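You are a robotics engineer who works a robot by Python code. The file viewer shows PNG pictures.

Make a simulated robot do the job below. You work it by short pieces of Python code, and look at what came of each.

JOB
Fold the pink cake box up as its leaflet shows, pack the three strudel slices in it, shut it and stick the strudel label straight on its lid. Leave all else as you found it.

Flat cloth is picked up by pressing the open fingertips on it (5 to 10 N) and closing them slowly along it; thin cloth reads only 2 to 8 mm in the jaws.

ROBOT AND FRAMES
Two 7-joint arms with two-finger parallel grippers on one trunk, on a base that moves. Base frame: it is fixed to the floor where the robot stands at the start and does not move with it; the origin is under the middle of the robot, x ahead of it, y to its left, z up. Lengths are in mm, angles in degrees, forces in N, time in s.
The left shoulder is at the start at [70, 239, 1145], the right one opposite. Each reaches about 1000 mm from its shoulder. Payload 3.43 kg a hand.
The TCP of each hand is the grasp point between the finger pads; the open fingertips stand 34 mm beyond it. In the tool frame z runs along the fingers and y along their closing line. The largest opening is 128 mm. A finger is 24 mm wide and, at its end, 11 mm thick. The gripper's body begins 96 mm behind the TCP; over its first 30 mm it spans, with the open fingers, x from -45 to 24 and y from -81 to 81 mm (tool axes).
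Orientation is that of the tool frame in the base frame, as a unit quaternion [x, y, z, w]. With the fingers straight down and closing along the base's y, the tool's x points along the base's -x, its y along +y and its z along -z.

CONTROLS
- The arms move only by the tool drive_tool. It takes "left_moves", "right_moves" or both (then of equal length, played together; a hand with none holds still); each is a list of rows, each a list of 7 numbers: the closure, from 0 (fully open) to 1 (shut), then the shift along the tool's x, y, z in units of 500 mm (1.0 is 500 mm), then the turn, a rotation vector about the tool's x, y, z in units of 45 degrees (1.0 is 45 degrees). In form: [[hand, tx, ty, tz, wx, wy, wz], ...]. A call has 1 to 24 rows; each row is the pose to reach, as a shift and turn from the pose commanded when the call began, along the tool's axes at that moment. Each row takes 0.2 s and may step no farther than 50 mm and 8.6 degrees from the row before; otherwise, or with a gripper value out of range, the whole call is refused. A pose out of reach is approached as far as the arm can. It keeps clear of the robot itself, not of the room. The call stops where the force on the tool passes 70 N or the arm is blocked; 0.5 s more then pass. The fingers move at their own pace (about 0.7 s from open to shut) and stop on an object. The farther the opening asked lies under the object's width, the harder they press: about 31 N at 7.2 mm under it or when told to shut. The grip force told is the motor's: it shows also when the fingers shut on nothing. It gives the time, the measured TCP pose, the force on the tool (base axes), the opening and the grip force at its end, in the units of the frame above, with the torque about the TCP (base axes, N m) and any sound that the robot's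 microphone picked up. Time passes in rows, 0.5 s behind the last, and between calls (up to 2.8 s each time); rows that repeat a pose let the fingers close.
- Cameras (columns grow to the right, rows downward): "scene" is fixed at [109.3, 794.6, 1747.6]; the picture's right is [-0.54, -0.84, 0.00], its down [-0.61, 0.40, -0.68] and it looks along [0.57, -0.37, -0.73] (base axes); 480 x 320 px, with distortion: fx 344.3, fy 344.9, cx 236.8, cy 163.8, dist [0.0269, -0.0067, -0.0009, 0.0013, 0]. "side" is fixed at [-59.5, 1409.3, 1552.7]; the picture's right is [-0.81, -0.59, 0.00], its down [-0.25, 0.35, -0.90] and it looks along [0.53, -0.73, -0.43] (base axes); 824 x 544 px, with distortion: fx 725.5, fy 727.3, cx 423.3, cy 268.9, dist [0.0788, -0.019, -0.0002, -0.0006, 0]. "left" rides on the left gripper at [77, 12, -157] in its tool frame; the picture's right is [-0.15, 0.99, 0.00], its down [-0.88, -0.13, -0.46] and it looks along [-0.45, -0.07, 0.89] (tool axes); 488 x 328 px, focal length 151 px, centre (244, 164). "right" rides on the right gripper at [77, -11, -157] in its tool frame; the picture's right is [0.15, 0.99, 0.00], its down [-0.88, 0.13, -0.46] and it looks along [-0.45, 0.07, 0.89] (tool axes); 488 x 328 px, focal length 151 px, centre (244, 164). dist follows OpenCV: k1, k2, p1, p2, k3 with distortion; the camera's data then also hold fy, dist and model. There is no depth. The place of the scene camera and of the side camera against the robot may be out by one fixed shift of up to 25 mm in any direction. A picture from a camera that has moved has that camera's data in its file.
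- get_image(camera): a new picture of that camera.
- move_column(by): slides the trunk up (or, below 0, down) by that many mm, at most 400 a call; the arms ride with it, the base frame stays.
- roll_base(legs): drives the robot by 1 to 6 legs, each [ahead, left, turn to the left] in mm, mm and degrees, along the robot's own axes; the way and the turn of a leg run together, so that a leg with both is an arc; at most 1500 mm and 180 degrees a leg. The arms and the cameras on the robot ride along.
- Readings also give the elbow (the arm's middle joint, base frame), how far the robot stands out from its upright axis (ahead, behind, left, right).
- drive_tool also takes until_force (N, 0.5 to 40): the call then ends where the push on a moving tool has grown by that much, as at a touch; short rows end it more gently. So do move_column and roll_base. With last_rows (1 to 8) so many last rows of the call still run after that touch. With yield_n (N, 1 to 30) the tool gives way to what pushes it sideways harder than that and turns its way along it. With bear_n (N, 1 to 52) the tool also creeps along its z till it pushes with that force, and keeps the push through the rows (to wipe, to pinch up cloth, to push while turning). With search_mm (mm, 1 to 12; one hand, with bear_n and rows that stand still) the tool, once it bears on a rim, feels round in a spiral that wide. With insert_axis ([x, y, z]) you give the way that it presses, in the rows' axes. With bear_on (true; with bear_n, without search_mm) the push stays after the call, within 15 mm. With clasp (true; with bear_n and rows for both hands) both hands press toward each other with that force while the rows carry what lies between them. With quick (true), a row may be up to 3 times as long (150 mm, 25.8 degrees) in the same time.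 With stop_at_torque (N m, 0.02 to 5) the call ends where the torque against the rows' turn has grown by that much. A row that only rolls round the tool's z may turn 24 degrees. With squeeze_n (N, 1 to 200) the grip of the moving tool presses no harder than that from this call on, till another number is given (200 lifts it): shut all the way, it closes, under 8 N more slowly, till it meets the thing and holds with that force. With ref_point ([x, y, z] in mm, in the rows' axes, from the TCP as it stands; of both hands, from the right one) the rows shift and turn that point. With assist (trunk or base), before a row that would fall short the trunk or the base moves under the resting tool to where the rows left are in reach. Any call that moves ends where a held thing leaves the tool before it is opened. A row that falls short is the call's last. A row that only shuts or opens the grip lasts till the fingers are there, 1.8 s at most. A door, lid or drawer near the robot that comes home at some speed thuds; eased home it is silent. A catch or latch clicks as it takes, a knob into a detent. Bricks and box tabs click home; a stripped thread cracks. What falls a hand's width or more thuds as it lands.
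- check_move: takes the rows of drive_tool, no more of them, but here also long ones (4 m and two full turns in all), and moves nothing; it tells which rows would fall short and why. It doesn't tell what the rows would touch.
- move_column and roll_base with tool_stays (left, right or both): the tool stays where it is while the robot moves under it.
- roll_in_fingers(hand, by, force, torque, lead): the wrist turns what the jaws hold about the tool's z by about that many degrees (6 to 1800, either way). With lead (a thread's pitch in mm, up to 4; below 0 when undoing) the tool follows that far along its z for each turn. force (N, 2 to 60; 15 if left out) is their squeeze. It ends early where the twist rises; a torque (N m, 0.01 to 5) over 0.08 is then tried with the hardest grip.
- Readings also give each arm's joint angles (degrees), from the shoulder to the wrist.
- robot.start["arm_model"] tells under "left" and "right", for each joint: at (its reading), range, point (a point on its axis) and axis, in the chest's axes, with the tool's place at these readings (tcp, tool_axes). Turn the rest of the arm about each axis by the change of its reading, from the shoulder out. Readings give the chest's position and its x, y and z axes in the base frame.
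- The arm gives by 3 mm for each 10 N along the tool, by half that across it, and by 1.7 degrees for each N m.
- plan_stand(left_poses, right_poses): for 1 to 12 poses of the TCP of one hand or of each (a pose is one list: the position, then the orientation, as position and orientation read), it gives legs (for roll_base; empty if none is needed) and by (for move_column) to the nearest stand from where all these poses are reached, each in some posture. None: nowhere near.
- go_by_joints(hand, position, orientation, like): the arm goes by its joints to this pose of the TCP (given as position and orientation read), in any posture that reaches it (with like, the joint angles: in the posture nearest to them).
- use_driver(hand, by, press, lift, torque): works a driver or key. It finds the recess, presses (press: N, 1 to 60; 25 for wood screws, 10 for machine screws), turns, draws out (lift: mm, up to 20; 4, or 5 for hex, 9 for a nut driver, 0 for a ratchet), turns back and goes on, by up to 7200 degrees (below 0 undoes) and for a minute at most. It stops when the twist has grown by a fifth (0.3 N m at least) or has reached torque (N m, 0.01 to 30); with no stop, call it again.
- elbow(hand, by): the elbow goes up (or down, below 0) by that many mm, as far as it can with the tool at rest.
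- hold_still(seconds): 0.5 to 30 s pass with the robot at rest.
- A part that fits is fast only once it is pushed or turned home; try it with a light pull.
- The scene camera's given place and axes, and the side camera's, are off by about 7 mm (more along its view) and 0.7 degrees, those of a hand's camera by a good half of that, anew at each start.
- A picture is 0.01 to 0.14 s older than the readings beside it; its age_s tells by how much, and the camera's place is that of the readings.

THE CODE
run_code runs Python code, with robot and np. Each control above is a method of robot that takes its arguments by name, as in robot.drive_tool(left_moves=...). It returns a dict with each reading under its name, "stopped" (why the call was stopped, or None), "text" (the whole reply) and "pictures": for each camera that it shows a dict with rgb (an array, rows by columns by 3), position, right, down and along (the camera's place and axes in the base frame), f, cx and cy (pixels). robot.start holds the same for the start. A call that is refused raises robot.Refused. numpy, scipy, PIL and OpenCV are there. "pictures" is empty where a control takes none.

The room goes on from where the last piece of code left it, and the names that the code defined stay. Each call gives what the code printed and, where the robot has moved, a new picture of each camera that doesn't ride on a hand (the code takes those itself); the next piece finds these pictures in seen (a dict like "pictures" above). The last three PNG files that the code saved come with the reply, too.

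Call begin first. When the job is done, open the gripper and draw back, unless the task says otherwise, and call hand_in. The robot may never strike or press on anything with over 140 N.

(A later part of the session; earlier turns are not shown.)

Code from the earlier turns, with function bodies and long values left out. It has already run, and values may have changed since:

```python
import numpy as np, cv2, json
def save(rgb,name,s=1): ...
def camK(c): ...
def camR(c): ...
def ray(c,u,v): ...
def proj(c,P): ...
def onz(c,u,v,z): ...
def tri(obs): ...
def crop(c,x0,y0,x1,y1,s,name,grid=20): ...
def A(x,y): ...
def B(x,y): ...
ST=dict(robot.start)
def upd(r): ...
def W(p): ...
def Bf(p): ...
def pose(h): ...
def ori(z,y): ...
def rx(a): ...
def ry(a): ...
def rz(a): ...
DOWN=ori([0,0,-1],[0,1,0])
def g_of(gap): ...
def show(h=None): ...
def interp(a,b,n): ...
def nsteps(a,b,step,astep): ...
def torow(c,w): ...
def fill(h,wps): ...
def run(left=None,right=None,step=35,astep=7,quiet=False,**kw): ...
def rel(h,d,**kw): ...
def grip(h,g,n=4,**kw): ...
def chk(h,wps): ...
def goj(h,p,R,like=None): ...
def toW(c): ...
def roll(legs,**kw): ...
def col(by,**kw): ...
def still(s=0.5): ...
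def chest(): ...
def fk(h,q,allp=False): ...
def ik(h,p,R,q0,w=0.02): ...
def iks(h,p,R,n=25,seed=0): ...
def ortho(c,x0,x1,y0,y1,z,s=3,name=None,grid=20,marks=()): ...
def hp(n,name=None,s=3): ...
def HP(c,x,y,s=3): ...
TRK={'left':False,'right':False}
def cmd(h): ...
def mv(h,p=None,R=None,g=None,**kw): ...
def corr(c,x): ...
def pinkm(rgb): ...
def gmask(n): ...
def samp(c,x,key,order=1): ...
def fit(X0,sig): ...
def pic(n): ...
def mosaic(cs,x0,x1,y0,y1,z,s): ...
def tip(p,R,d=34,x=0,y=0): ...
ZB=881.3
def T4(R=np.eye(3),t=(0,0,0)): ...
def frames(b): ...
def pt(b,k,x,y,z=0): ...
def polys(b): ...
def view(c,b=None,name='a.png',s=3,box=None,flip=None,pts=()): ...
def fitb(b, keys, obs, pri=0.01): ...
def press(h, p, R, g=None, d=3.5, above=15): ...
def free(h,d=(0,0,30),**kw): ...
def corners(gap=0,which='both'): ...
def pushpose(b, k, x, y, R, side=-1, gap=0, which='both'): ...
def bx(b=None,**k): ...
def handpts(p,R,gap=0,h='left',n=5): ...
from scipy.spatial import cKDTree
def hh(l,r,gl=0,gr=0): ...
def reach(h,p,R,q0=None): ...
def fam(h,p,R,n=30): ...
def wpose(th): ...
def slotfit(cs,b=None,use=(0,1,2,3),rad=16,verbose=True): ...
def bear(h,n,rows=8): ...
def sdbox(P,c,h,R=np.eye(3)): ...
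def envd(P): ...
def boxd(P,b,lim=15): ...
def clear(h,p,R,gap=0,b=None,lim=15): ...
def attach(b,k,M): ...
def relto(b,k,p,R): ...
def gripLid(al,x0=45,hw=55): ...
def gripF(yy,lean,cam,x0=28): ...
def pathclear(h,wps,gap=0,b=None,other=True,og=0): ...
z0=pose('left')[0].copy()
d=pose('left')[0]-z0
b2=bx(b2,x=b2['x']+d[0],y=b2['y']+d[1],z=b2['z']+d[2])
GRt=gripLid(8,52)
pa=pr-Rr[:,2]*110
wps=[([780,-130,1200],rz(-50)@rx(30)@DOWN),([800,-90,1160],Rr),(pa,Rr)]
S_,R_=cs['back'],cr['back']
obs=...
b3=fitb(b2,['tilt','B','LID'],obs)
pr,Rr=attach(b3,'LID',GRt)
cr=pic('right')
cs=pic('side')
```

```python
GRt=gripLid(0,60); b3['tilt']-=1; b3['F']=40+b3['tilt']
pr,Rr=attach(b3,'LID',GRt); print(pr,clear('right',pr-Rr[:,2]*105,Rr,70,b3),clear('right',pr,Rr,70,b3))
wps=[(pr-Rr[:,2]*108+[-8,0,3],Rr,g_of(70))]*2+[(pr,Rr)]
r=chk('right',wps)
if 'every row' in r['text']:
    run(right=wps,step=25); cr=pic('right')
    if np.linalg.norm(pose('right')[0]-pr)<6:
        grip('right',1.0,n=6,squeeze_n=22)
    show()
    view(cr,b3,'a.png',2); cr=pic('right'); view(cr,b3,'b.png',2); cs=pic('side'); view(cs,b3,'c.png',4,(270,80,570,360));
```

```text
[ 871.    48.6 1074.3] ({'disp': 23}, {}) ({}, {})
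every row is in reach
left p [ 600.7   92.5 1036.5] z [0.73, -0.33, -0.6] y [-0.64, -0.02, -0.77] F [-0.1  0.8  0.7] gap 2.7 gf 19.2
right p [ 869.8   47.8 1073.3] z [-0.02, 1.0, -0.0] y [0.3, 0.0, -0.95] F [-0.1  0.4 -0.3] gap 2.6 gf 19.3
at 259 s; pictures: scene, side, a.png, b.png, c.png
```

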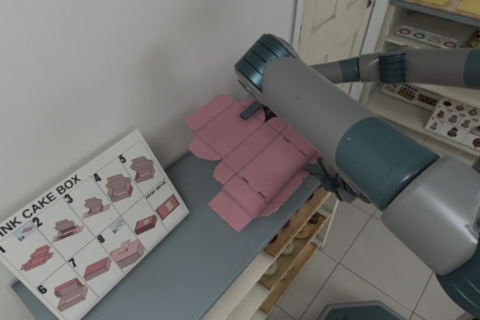

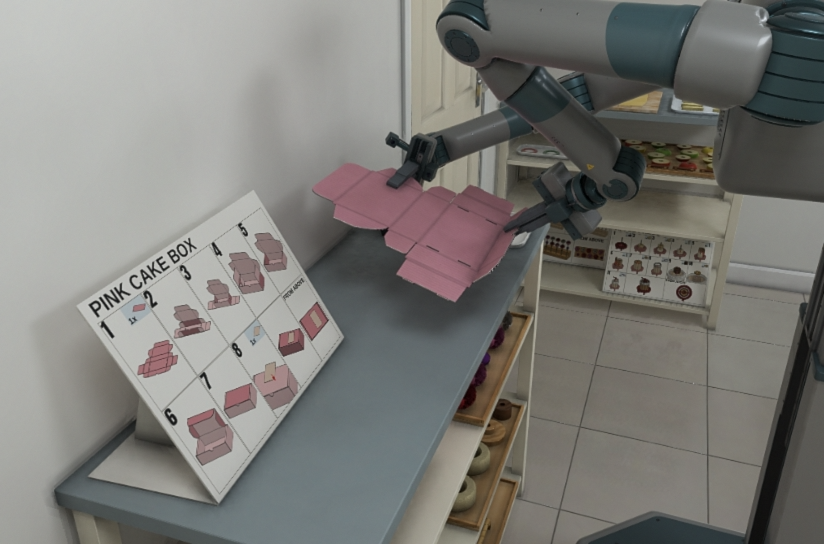

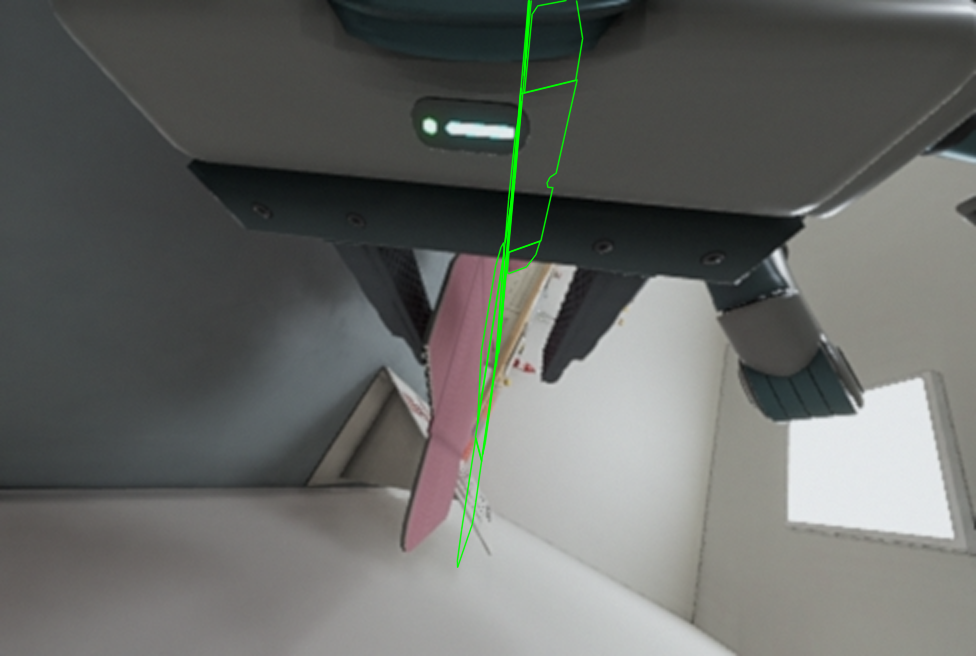

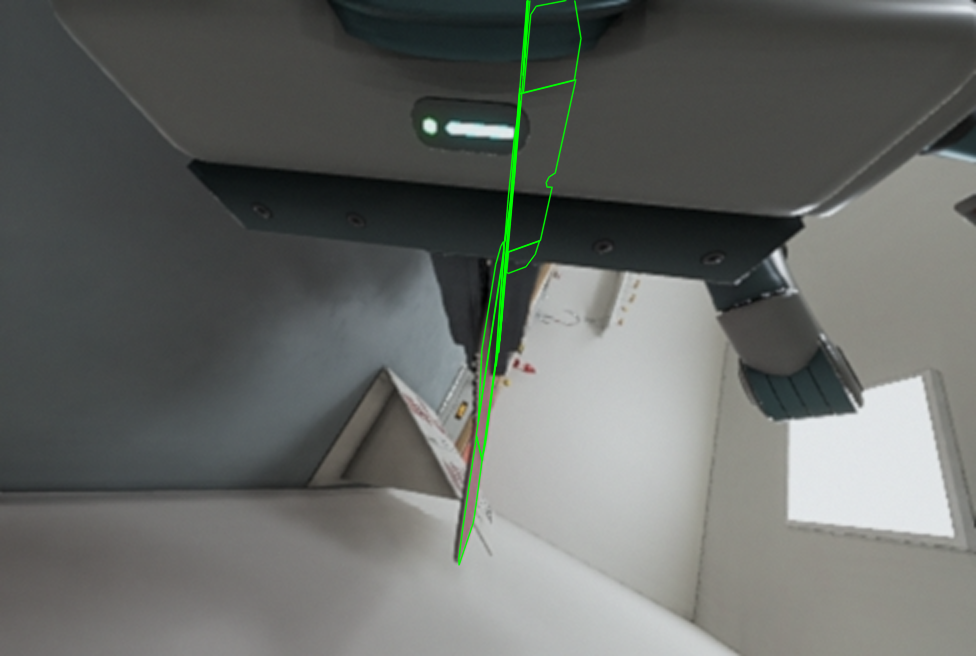

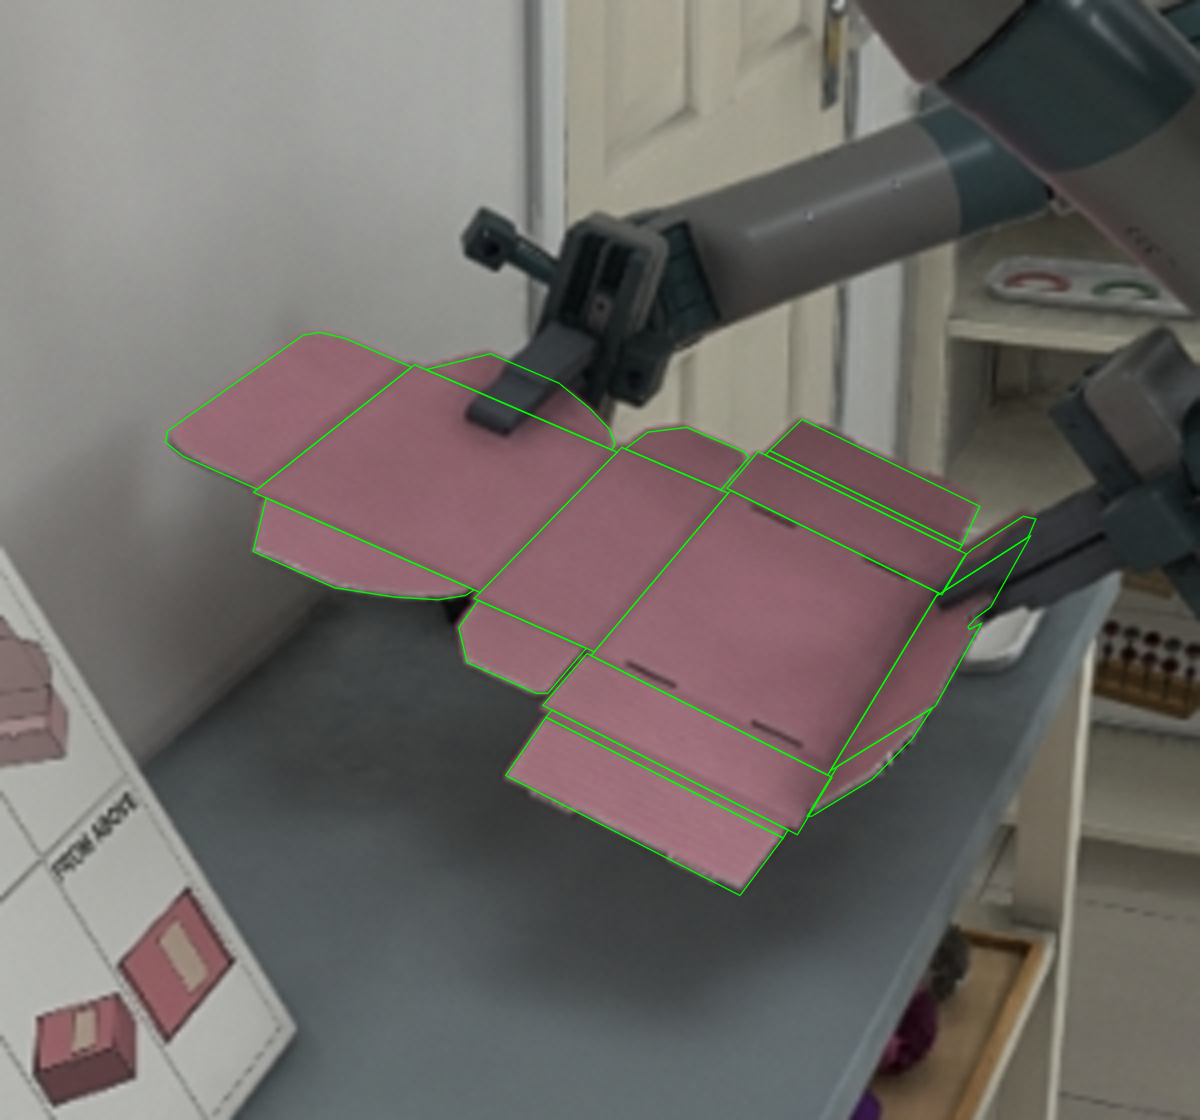

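```python
TRK['left']=TRK['right']=False
GLr=relto(b3,'F',*pose('left')); GRr=relto(b3,'LID',*pose('right'))
cur=dict(b3)
def both(to,n=4,**kw):
    global cur
    ks=list(to); Ls=[];Rs=[]
    for i in range(1,n+1):
        b=bx(cur,**{k:cur[k]+(to[k]-cur[k])*i/n for k in ks}); Ls.append(attach(b,'F',GLr)); Rs.append(attach(b,'LID',GRr))
    print('to',to,'hh',hh(Ls[-1],Rs[-1],3,3),clear('left',*Ls[-1],3,b),clear('right',*Rs[-1],3,b))
    r=run(left=Ls,right=Rs,step=kw.pop('step',6),astep=kw.pop('astep',2.5),**kw); cur=b
    for h,w in (('left',Ls[-1]),('right',Rs[-1])): print('  ',h,'F',W(ST[h+'_ft_force']),'T(Ncm)',W(ST[h+'_ft_torque'])*100,'gap',ST[h+'_finger_gap'],'err',pose(h)[0]-w[0])
    return r
both(dict(tilt=25,F=85,B=12,LID=8)); view(pic('side'),cur,'a.png',3,(270,40,570,340))
if max(np.linalg.norm(ST[h+'_ft_force']) for h in ('left','right'))<15:
    both(dict(tilt=20,F=95,B=32,LID=10)); view(pic('side'),cur,'b.png',3,(270,40,570,340))
```

```text
to {'tilt': 25, 'F': 85, 'B': 12, 'LID': 8} hh 194.6 ({}, {'F': -0.9}) ({}, {'LID': -0.4, 'WR': -0.3})
   left F [-0.7 -0.3 -1.1] T(Ncm) [-3.6  5.3  0. ] gap 2.7 err [ 0.2 -1.3  1. ]
   right F [1.5 0.4 1.2] T(Ncm) [ 1.5 15.2  3. ] gap 2.9 err [1.4 0.  1. ]
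to {'tilt': 20, 'F': 95, 'B': 32, 'LID': 10} hh 129.7 ({}, {'F': -0.9}) ({}, {'LID': -0.4, 'WR': -0.3})
short left 4.1
   left F [-5.9  0.5 -4.6] T(Ncm) [  1.9  23.5 -23. ] gap 2.7 err [-3.7  0.6 -1.7]
   right F [ 5.8 -0.8  3.9] T(Ncm) [11.   1.9  3. ] gap 2.9 err [-0.6 -0.   0.4]
at 264 s; pictures: scene, side, a.png, b.png
```

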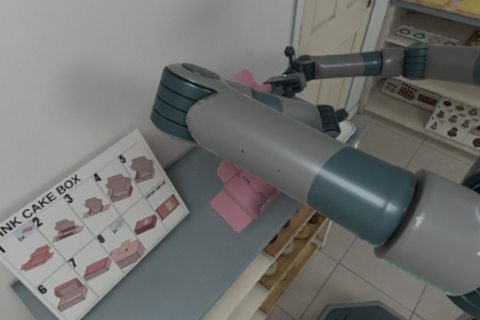

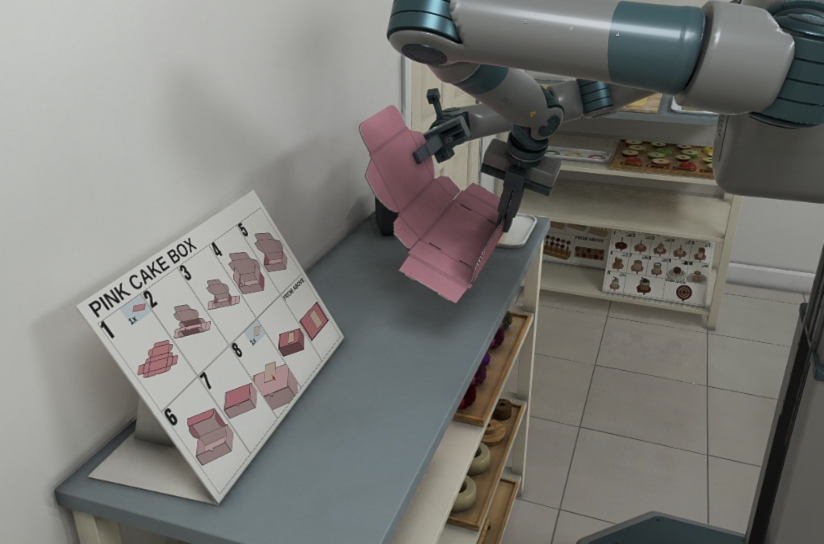

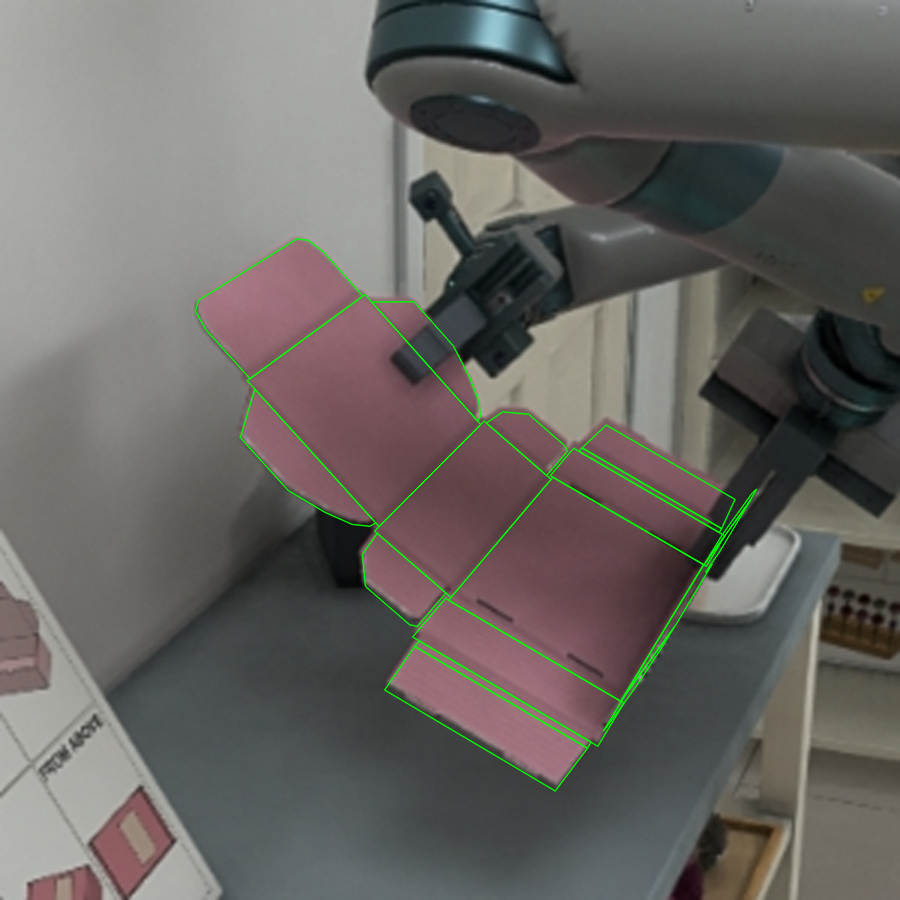

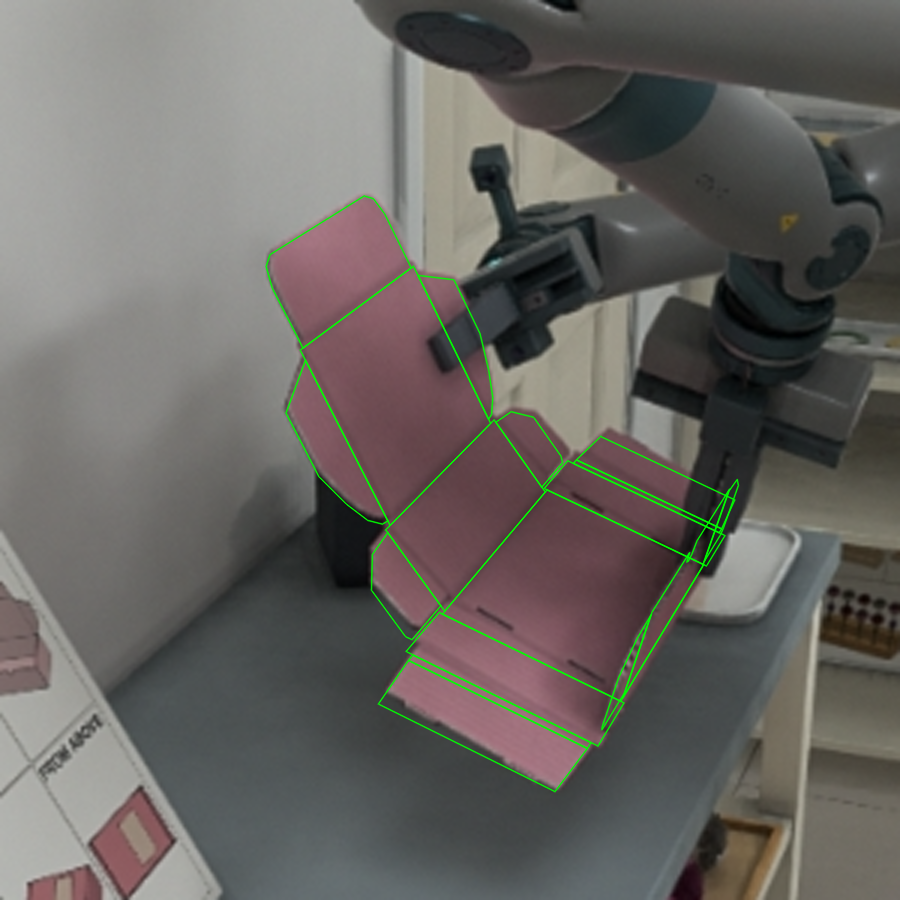

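```python
def okf(lim=15): return max(np.linalg.norm(ST[h+'_ft_force']) for h in ('left','right'))<lim
both(dict(tilt=10,F=95,B=58,LID=3))
if okf(): both(dict(tilt=3,F=92,B=80,LID=-5))
if okf(): both(dict(tilt=0,F=88,B=100,LID=-16))
view(pic('side'),cur,'a.png',3,(270,40,570,340)); view(pic('left'),cur,'b.png'); print(ST['left_joint angles'],ST['right_joint angles'])
```

```text
to {'tilt': 10, 'F': 95, 'B': 58, 'LID': 3} hh 87.8 ({}, {'F': -0.9}) ({}, {'LID': -0.4, 'WR': -0.3})
   left F [-5.5  0.9 -3.2] T(Ncm) [  3.6  29.2 -15. ] gap 2.7 err [ 0.9 -0.5  2. ]
   right F [5.5 0.9 2.4] T(Ncm) [ 12.4 -24.6 -13. ] gap 2.9 err [ 0.5 -0.1  1.1]
to {'tilt': 3, 'F': 92, 'B': 80, 'LID': -5} hh 60.1 ({}, {'F': -0.9}) ({}, {'LID': -0.4, 'WR': -0.3})
   left F [-5.2 -0.2 -1.6] T(Ncm) [ -4.9  28.6 -19. ] gap 2.7 err [ 1.5 -0.3 -0.1]
   right F [5.2 0.6 1.3] T(Ncm) [  8.9 -46.6 -10. ] gap 2.9 err [ 0.1 -0.5 -1.2]
to {'tilt': 0, 'F': 88, 'B': 100, 'LID': -16} hh 49.2 ({}, {'F': -0.9}) ({}, {'LID': -0.4, 'WR': -0.3})
   left F [-6.  -0.4 -2. ] T(Ncm) [ -4.2  34.7 -26. ] gap 2.7 err [0.2 0.2 0.2]
   right F [ 6.  -0.1  1. ] T(Ncm) [ 10.8 -47.1 -14. ] gap 2.7 err [1.2 0.  1. ]
[103.3, 12.6, -124.9, 116.3, -101.4, 37.0, 18.1] [46.4, 43.5, -62.9, 85.9, -24.1, 55.0, -93.4]
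at 269 s; pictures: scene, side, a.png, b.png
```

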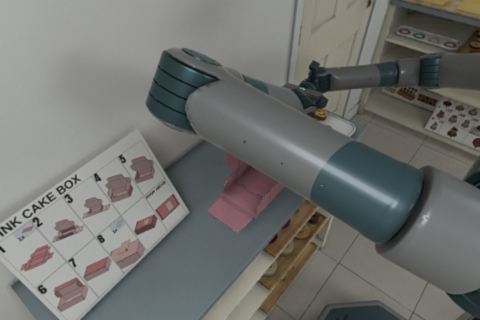

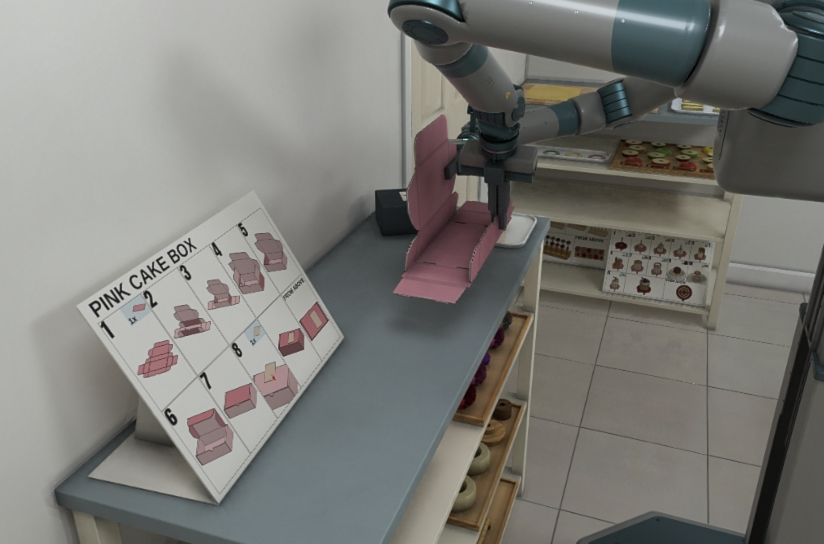

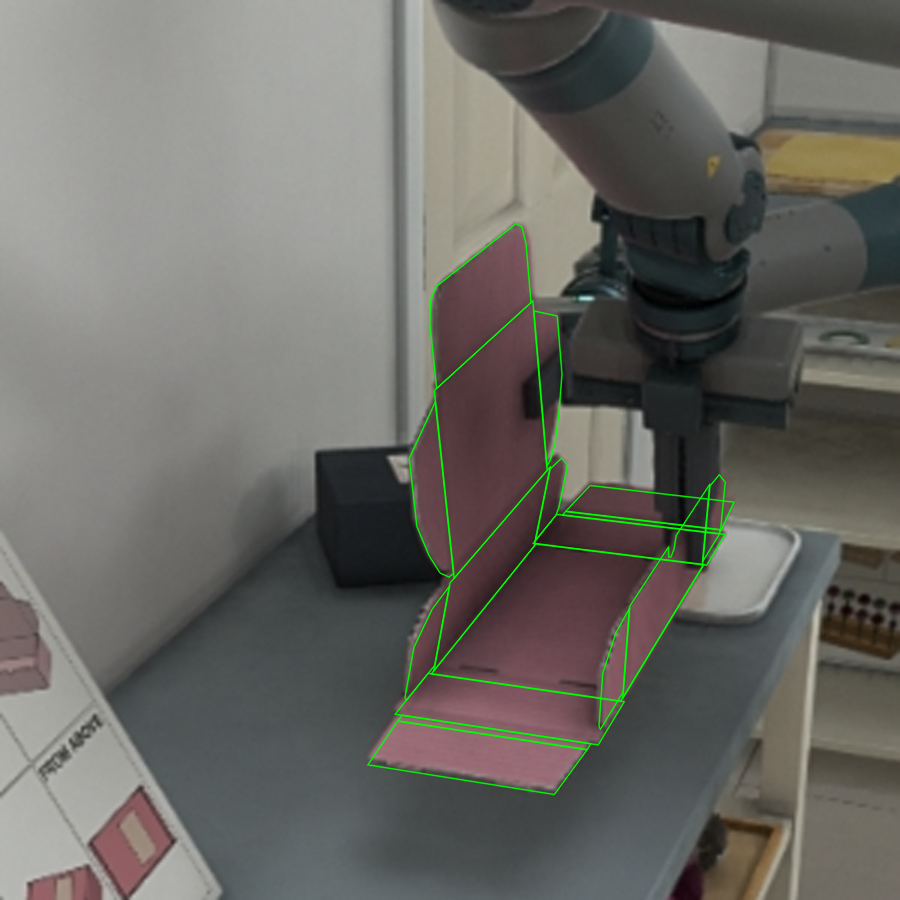

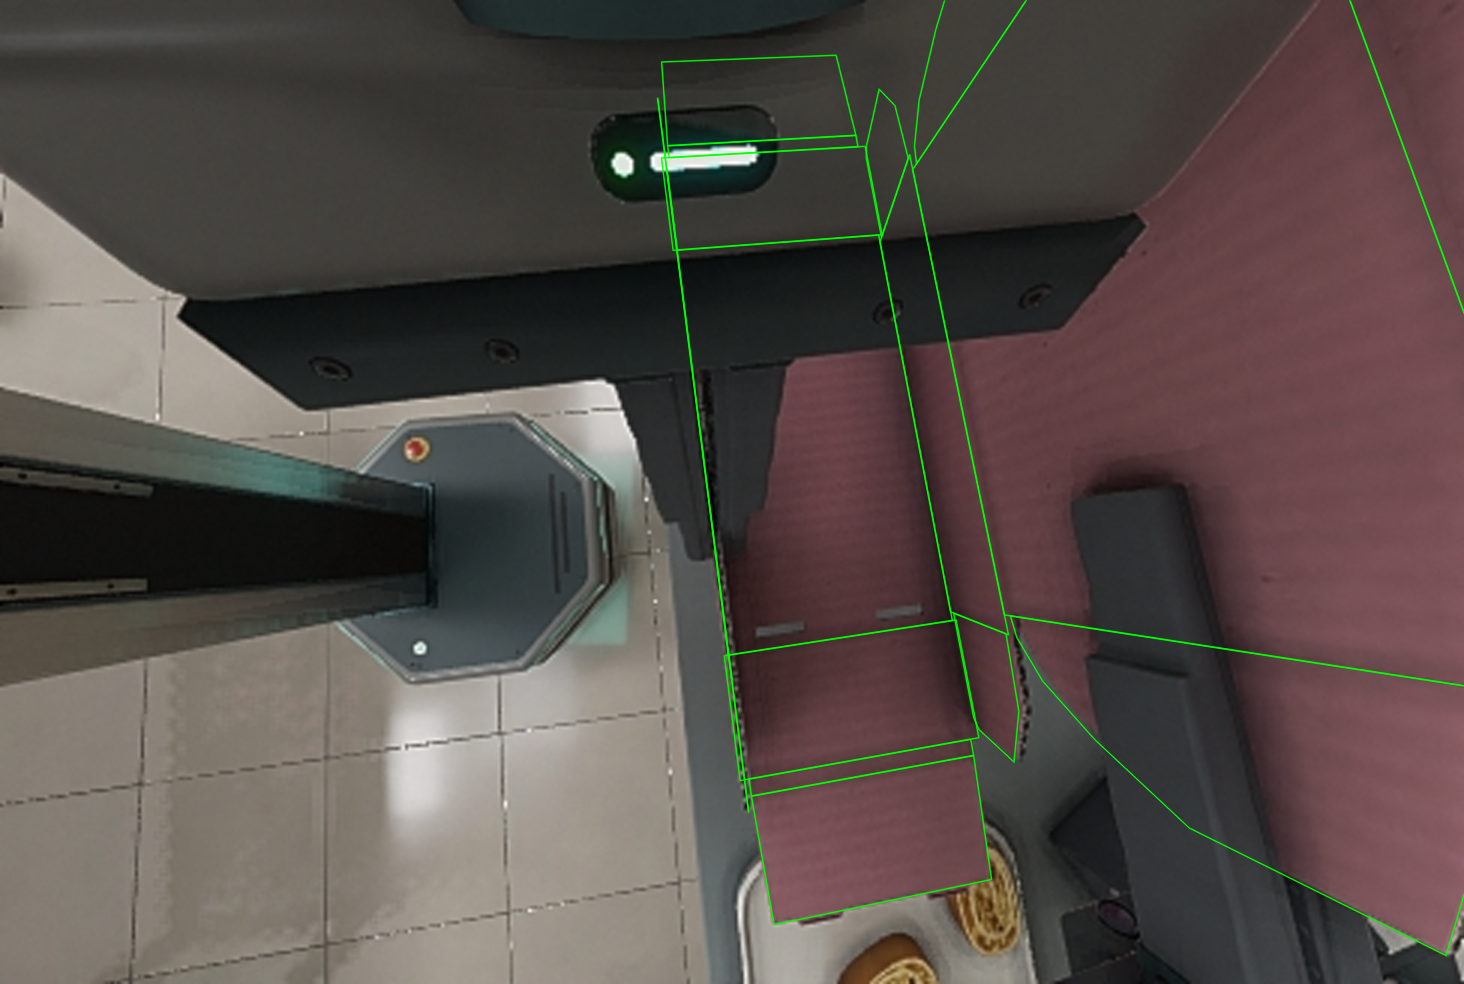

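```python
def moments(b):
    out={}
    for h in ('left','right'):
        F=W(ST[h+'_ft_force']);T=W(ST[h+'_ft_torque'])*1000;p=pose(h)[0];f=frames(b)
        out[h]={k:round(float((T+np.cross(p-f[k][:3,3],F))[1])) for k in ('F','B','LID')}
    print('Nmm',out)
run(left=[(None,None,1.0)]*3,right=[(None,None,1.0)]*3,squeeze_n=200); show()
both(dict(F=82,B=115,LID=-31)); moments(cur)
if okf(): both(dict(F=78,B=127,LID=-43)); moments(cur)
ca=pic('left'); view(ca,cur,'a.png'); view(pic('side'),cur,'b.png',3,(270,40,570,340))
both(dict(F=82,B=92,LID=-18)); still(.5); moments(cur); cb=pic('left'); view(cb,cur,'c.png');
```

```text
left p [ 643.7   94.7 1057.9] z [0.03, -0.34, -0.94] y [-1.0, -0.02, -0.03] F [-5.9 -0.6 -2.3] gap 2.4 gf 30.9
right p [ 761.6   44.8 1114.9] z [-0.02, 1.0, 0.01] y [0.99, 0.02, -0.1] F [5.7 0.4 1.2] gap 2.2 gf 31.0
to {'F': 82, 'B': 115, 'LID': -31} hh 58.6 ({}, {'F': -0.9}) ({}, {'LID': -0.4, 'WR': -0.3})
   left F [-8.5  0.9 -2.4] T(Ncm) [  9.4  48.4 -21. ] gap 2.4 err [ 0.8  1.  -1.5]
   right F [ 8.5 -1.   0.4] T(Ncm) [-14.7 -72.9  -8. ] gap 2.7 err [ 0.3 -1.1 -0.9]
Nmm {'left': {'F': -29, 'B': -310, 'LID': 209}, 'right': {'F': 174, 'B': 221, 'LID': -246}}
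to {'F': 78, 'B': 127, 'LID': -43} hh 67.0 ({}, {'F': -0.9}) ({}, {'LID': -0.4, 'WR': -0.3})
   left F [-8.7  4.  -1.3] T(Ncm) [  0.   55.4 -12. ] gap 2.4 err [-1.   0.2  0.8]
   right F [ 9.1 -4.3  1.4] T(Ncm) [-13.4 -72.2   3. ] gap 2.6 err [ 1.5 -0.1 -0.2]
Nmm {'left': {'F': 12, 'B': -140, 'LID': 321}, 'right': {'F': 114, 'B': 279, 'LID': -206}}
to {'F': 82, 'B': 92, 'LID': -18} hh 79.4 ({}, {'F': -0.9}) ({}, {'LID': -0.4, 'WR': -0.3})
short right 5.4
   left F [-2.   3.4 -0.1] T(Ncm) [-0.6  8.5  1. ] gap 2.4 err [3.3 0.3 0.7]
   right F [ 3.  -3.  -0.3] T(Ncm) [-17.9 -28.   25. ] gap 2.9 err [-3.9  1.6 -3.4]
Nmm {'left': {'F': -42, 'B': -112, 'LID': 36}, 'right': {'F': 35, 'B': 23, 'LID': -126}}
at 275 s; pictures: scene, side, a.png, b.png, c.png
```

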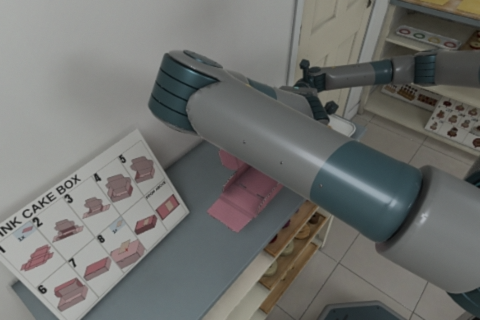

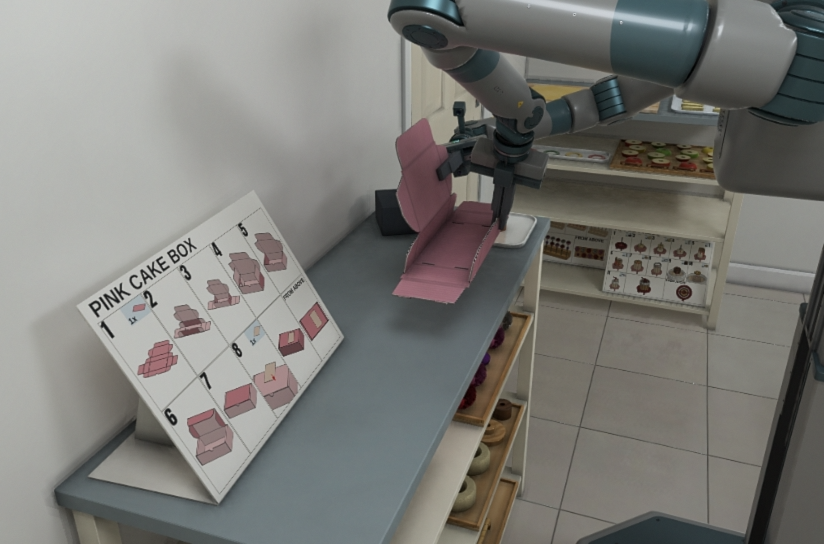

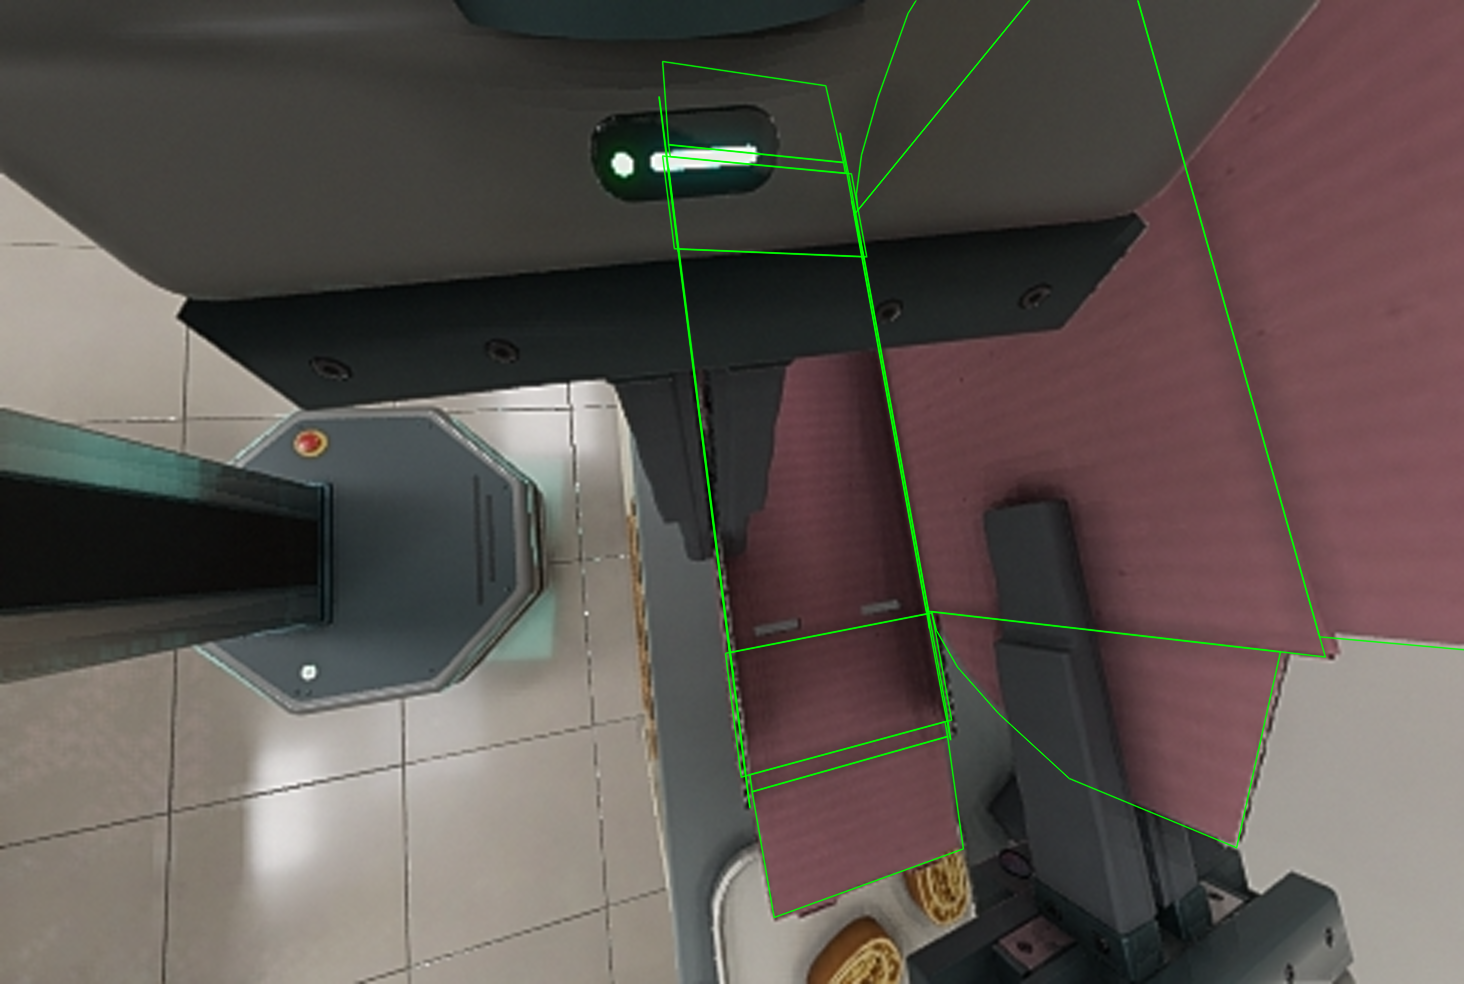

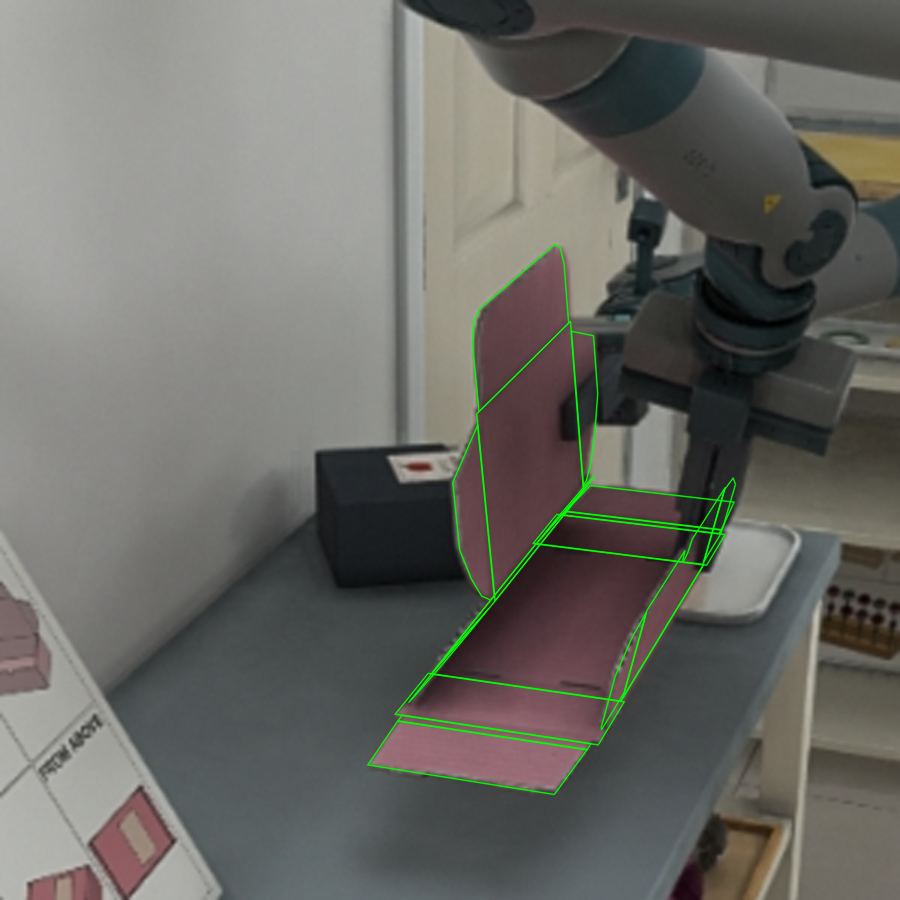

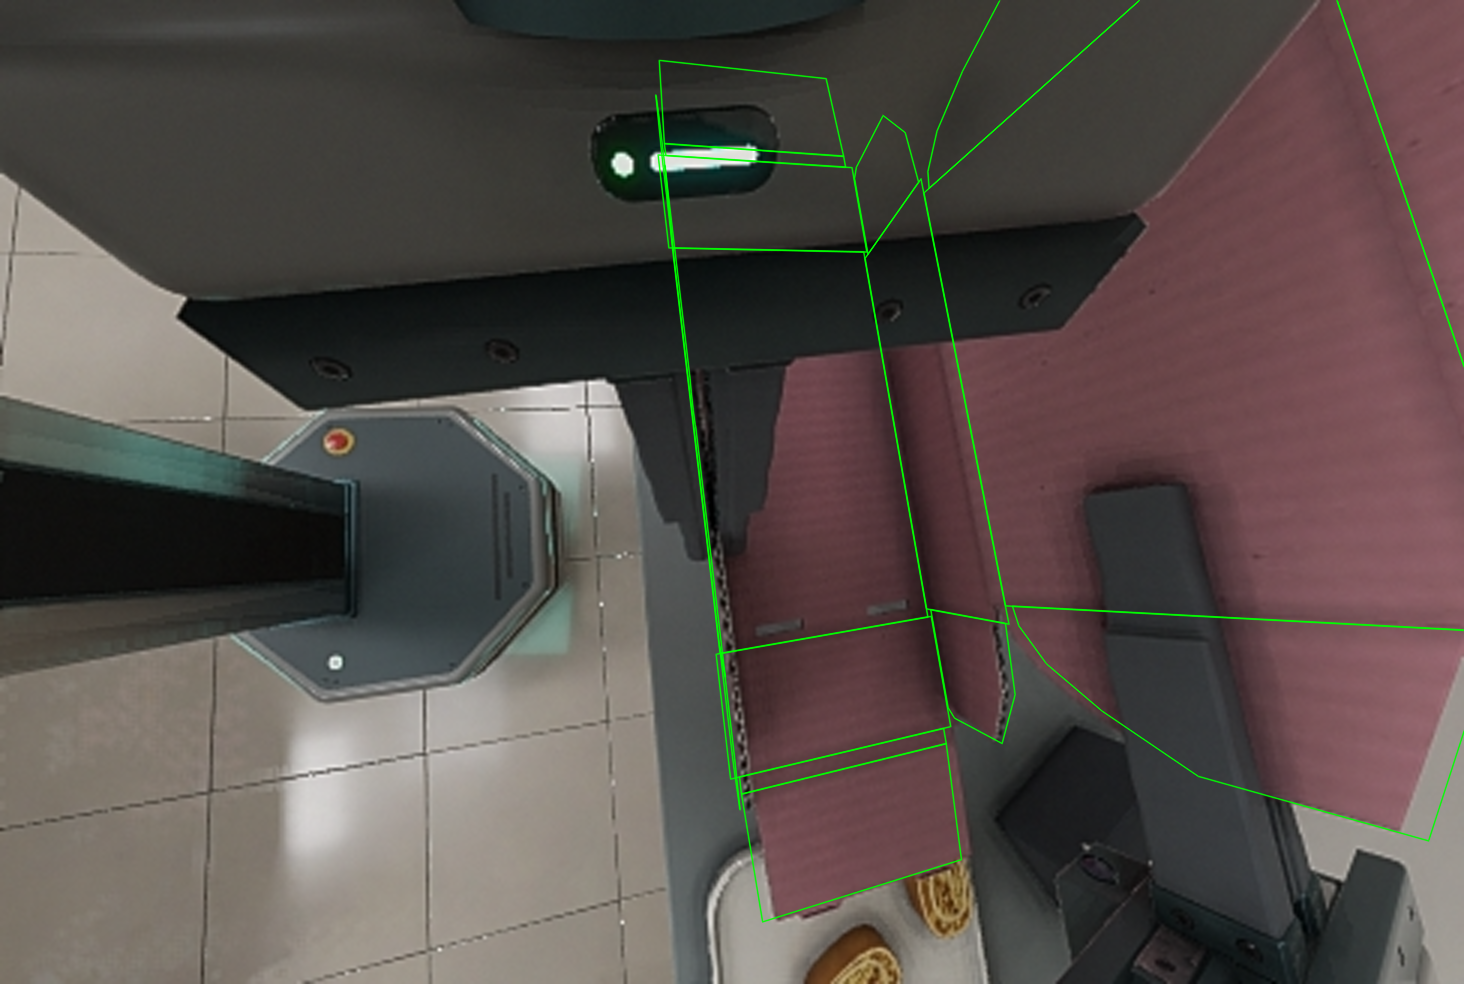

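```python
run(left=[(None,None,1.0)]*2,right=[(None,None,1.0)]*2,squeeze_n=12)
both(dict(F=84,B=90,LID=-10,y=170,x=708,yaw=0.)); moments(cur)
z0=pose('left')[0].copy(); col(-105); d=pose('left')[0]-z0; print(d)
cur.update(x=cur['x']+d[0],y=cur['y']+d[1],z=cur['z']+d[2]); print(cur['z'])
both(dict(z=ZB+1.5),n=2); 
run(left=[(None,None,g_of(30))]*3,right=[(None,None,g_of(40))]*3,squeeze_n=200); show()
BOX=bx(cur,z=ZB,tilt=0.)
p,R=pose('right'); mv('right',p-R[:,2]*125+[0,0,25],R)
p,R=pose('left'); mv('left',p-R[:,2]*60,R)
cl=pic('left'); BOX=slotfit([cl],BOX); view(cl,BOX,'a.png'); cr=pic('right'); view(cr,BOX,'b.png'); cs=pic('side'); view(cs,BOX,'c.png',4,(290,120,570,400));
```

```text
to {'F': 84, 'B': 90, 'LID': -10, 'y': 170, 'x': 708, 'yaw': 0.0} hh 69.2 ({}, {'F': -0.9}) ({}, {'LID': -0.4, 'WR': -0.3})
   left F [-0.2  3.9 -0.5] T(Ncm) [ 8.3 -3.6 14. ] gap 2.8 err [ 0.3 -0.4 -1.9]
   right F [ 1.  -3.  -0.5] T(Ncm) [-31.5   6.4  38. ] gap 2.4 err [-1.6  1.9  0.6]
Nmm {'left': {'F': -48, 'B': -107, 'LID': -96}, 'right': {'F': 241, 'B': 183, 'LID': 125}}
None [115.9, 188.8, 1287.8]
[   0.2   -0.2 -103.2]
893.4359637307401
to {'z': 882.8} hh 69.2 ({'table': 26}, {'F': -0.9}) ({'disp': 38, 'tray': 32}, {'LID': -0.4, 'WR': -0.3})
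   left F [-0.  3.  0.] T(Ncm) [ 4.5 -2.4 18. ] gap 2.8 err [-1.   0.5  0.3]
   right F [-0.6 -2.9 -0.6] T(Ncm) [-26.4   5.9  28. ] gap 2.4 err [-0.3  1.9 -0.4]
left p [643.5 130.4 941.7] z [0.09, -0.34, -0.94] y [-1.0, 0.0, -0.1] F [0.3 0.4 0. ] gap 29.4 gf 0.0
right p [ 776.9   82.3 1000.1] z [0.01, 1.0, 0.02] y [0.99, -0.01, -0.17] F [-0.7  0.6 -0.4] gap 39.7 gf 0.1
left 2 0.85 [668.4  65.3]
left 3 0.87 [731.4  59.3]
box [707.  164.4  -4. ] rms 0.68
at 284 s; pictures: scene, side, a.png, b.png, c.png
```

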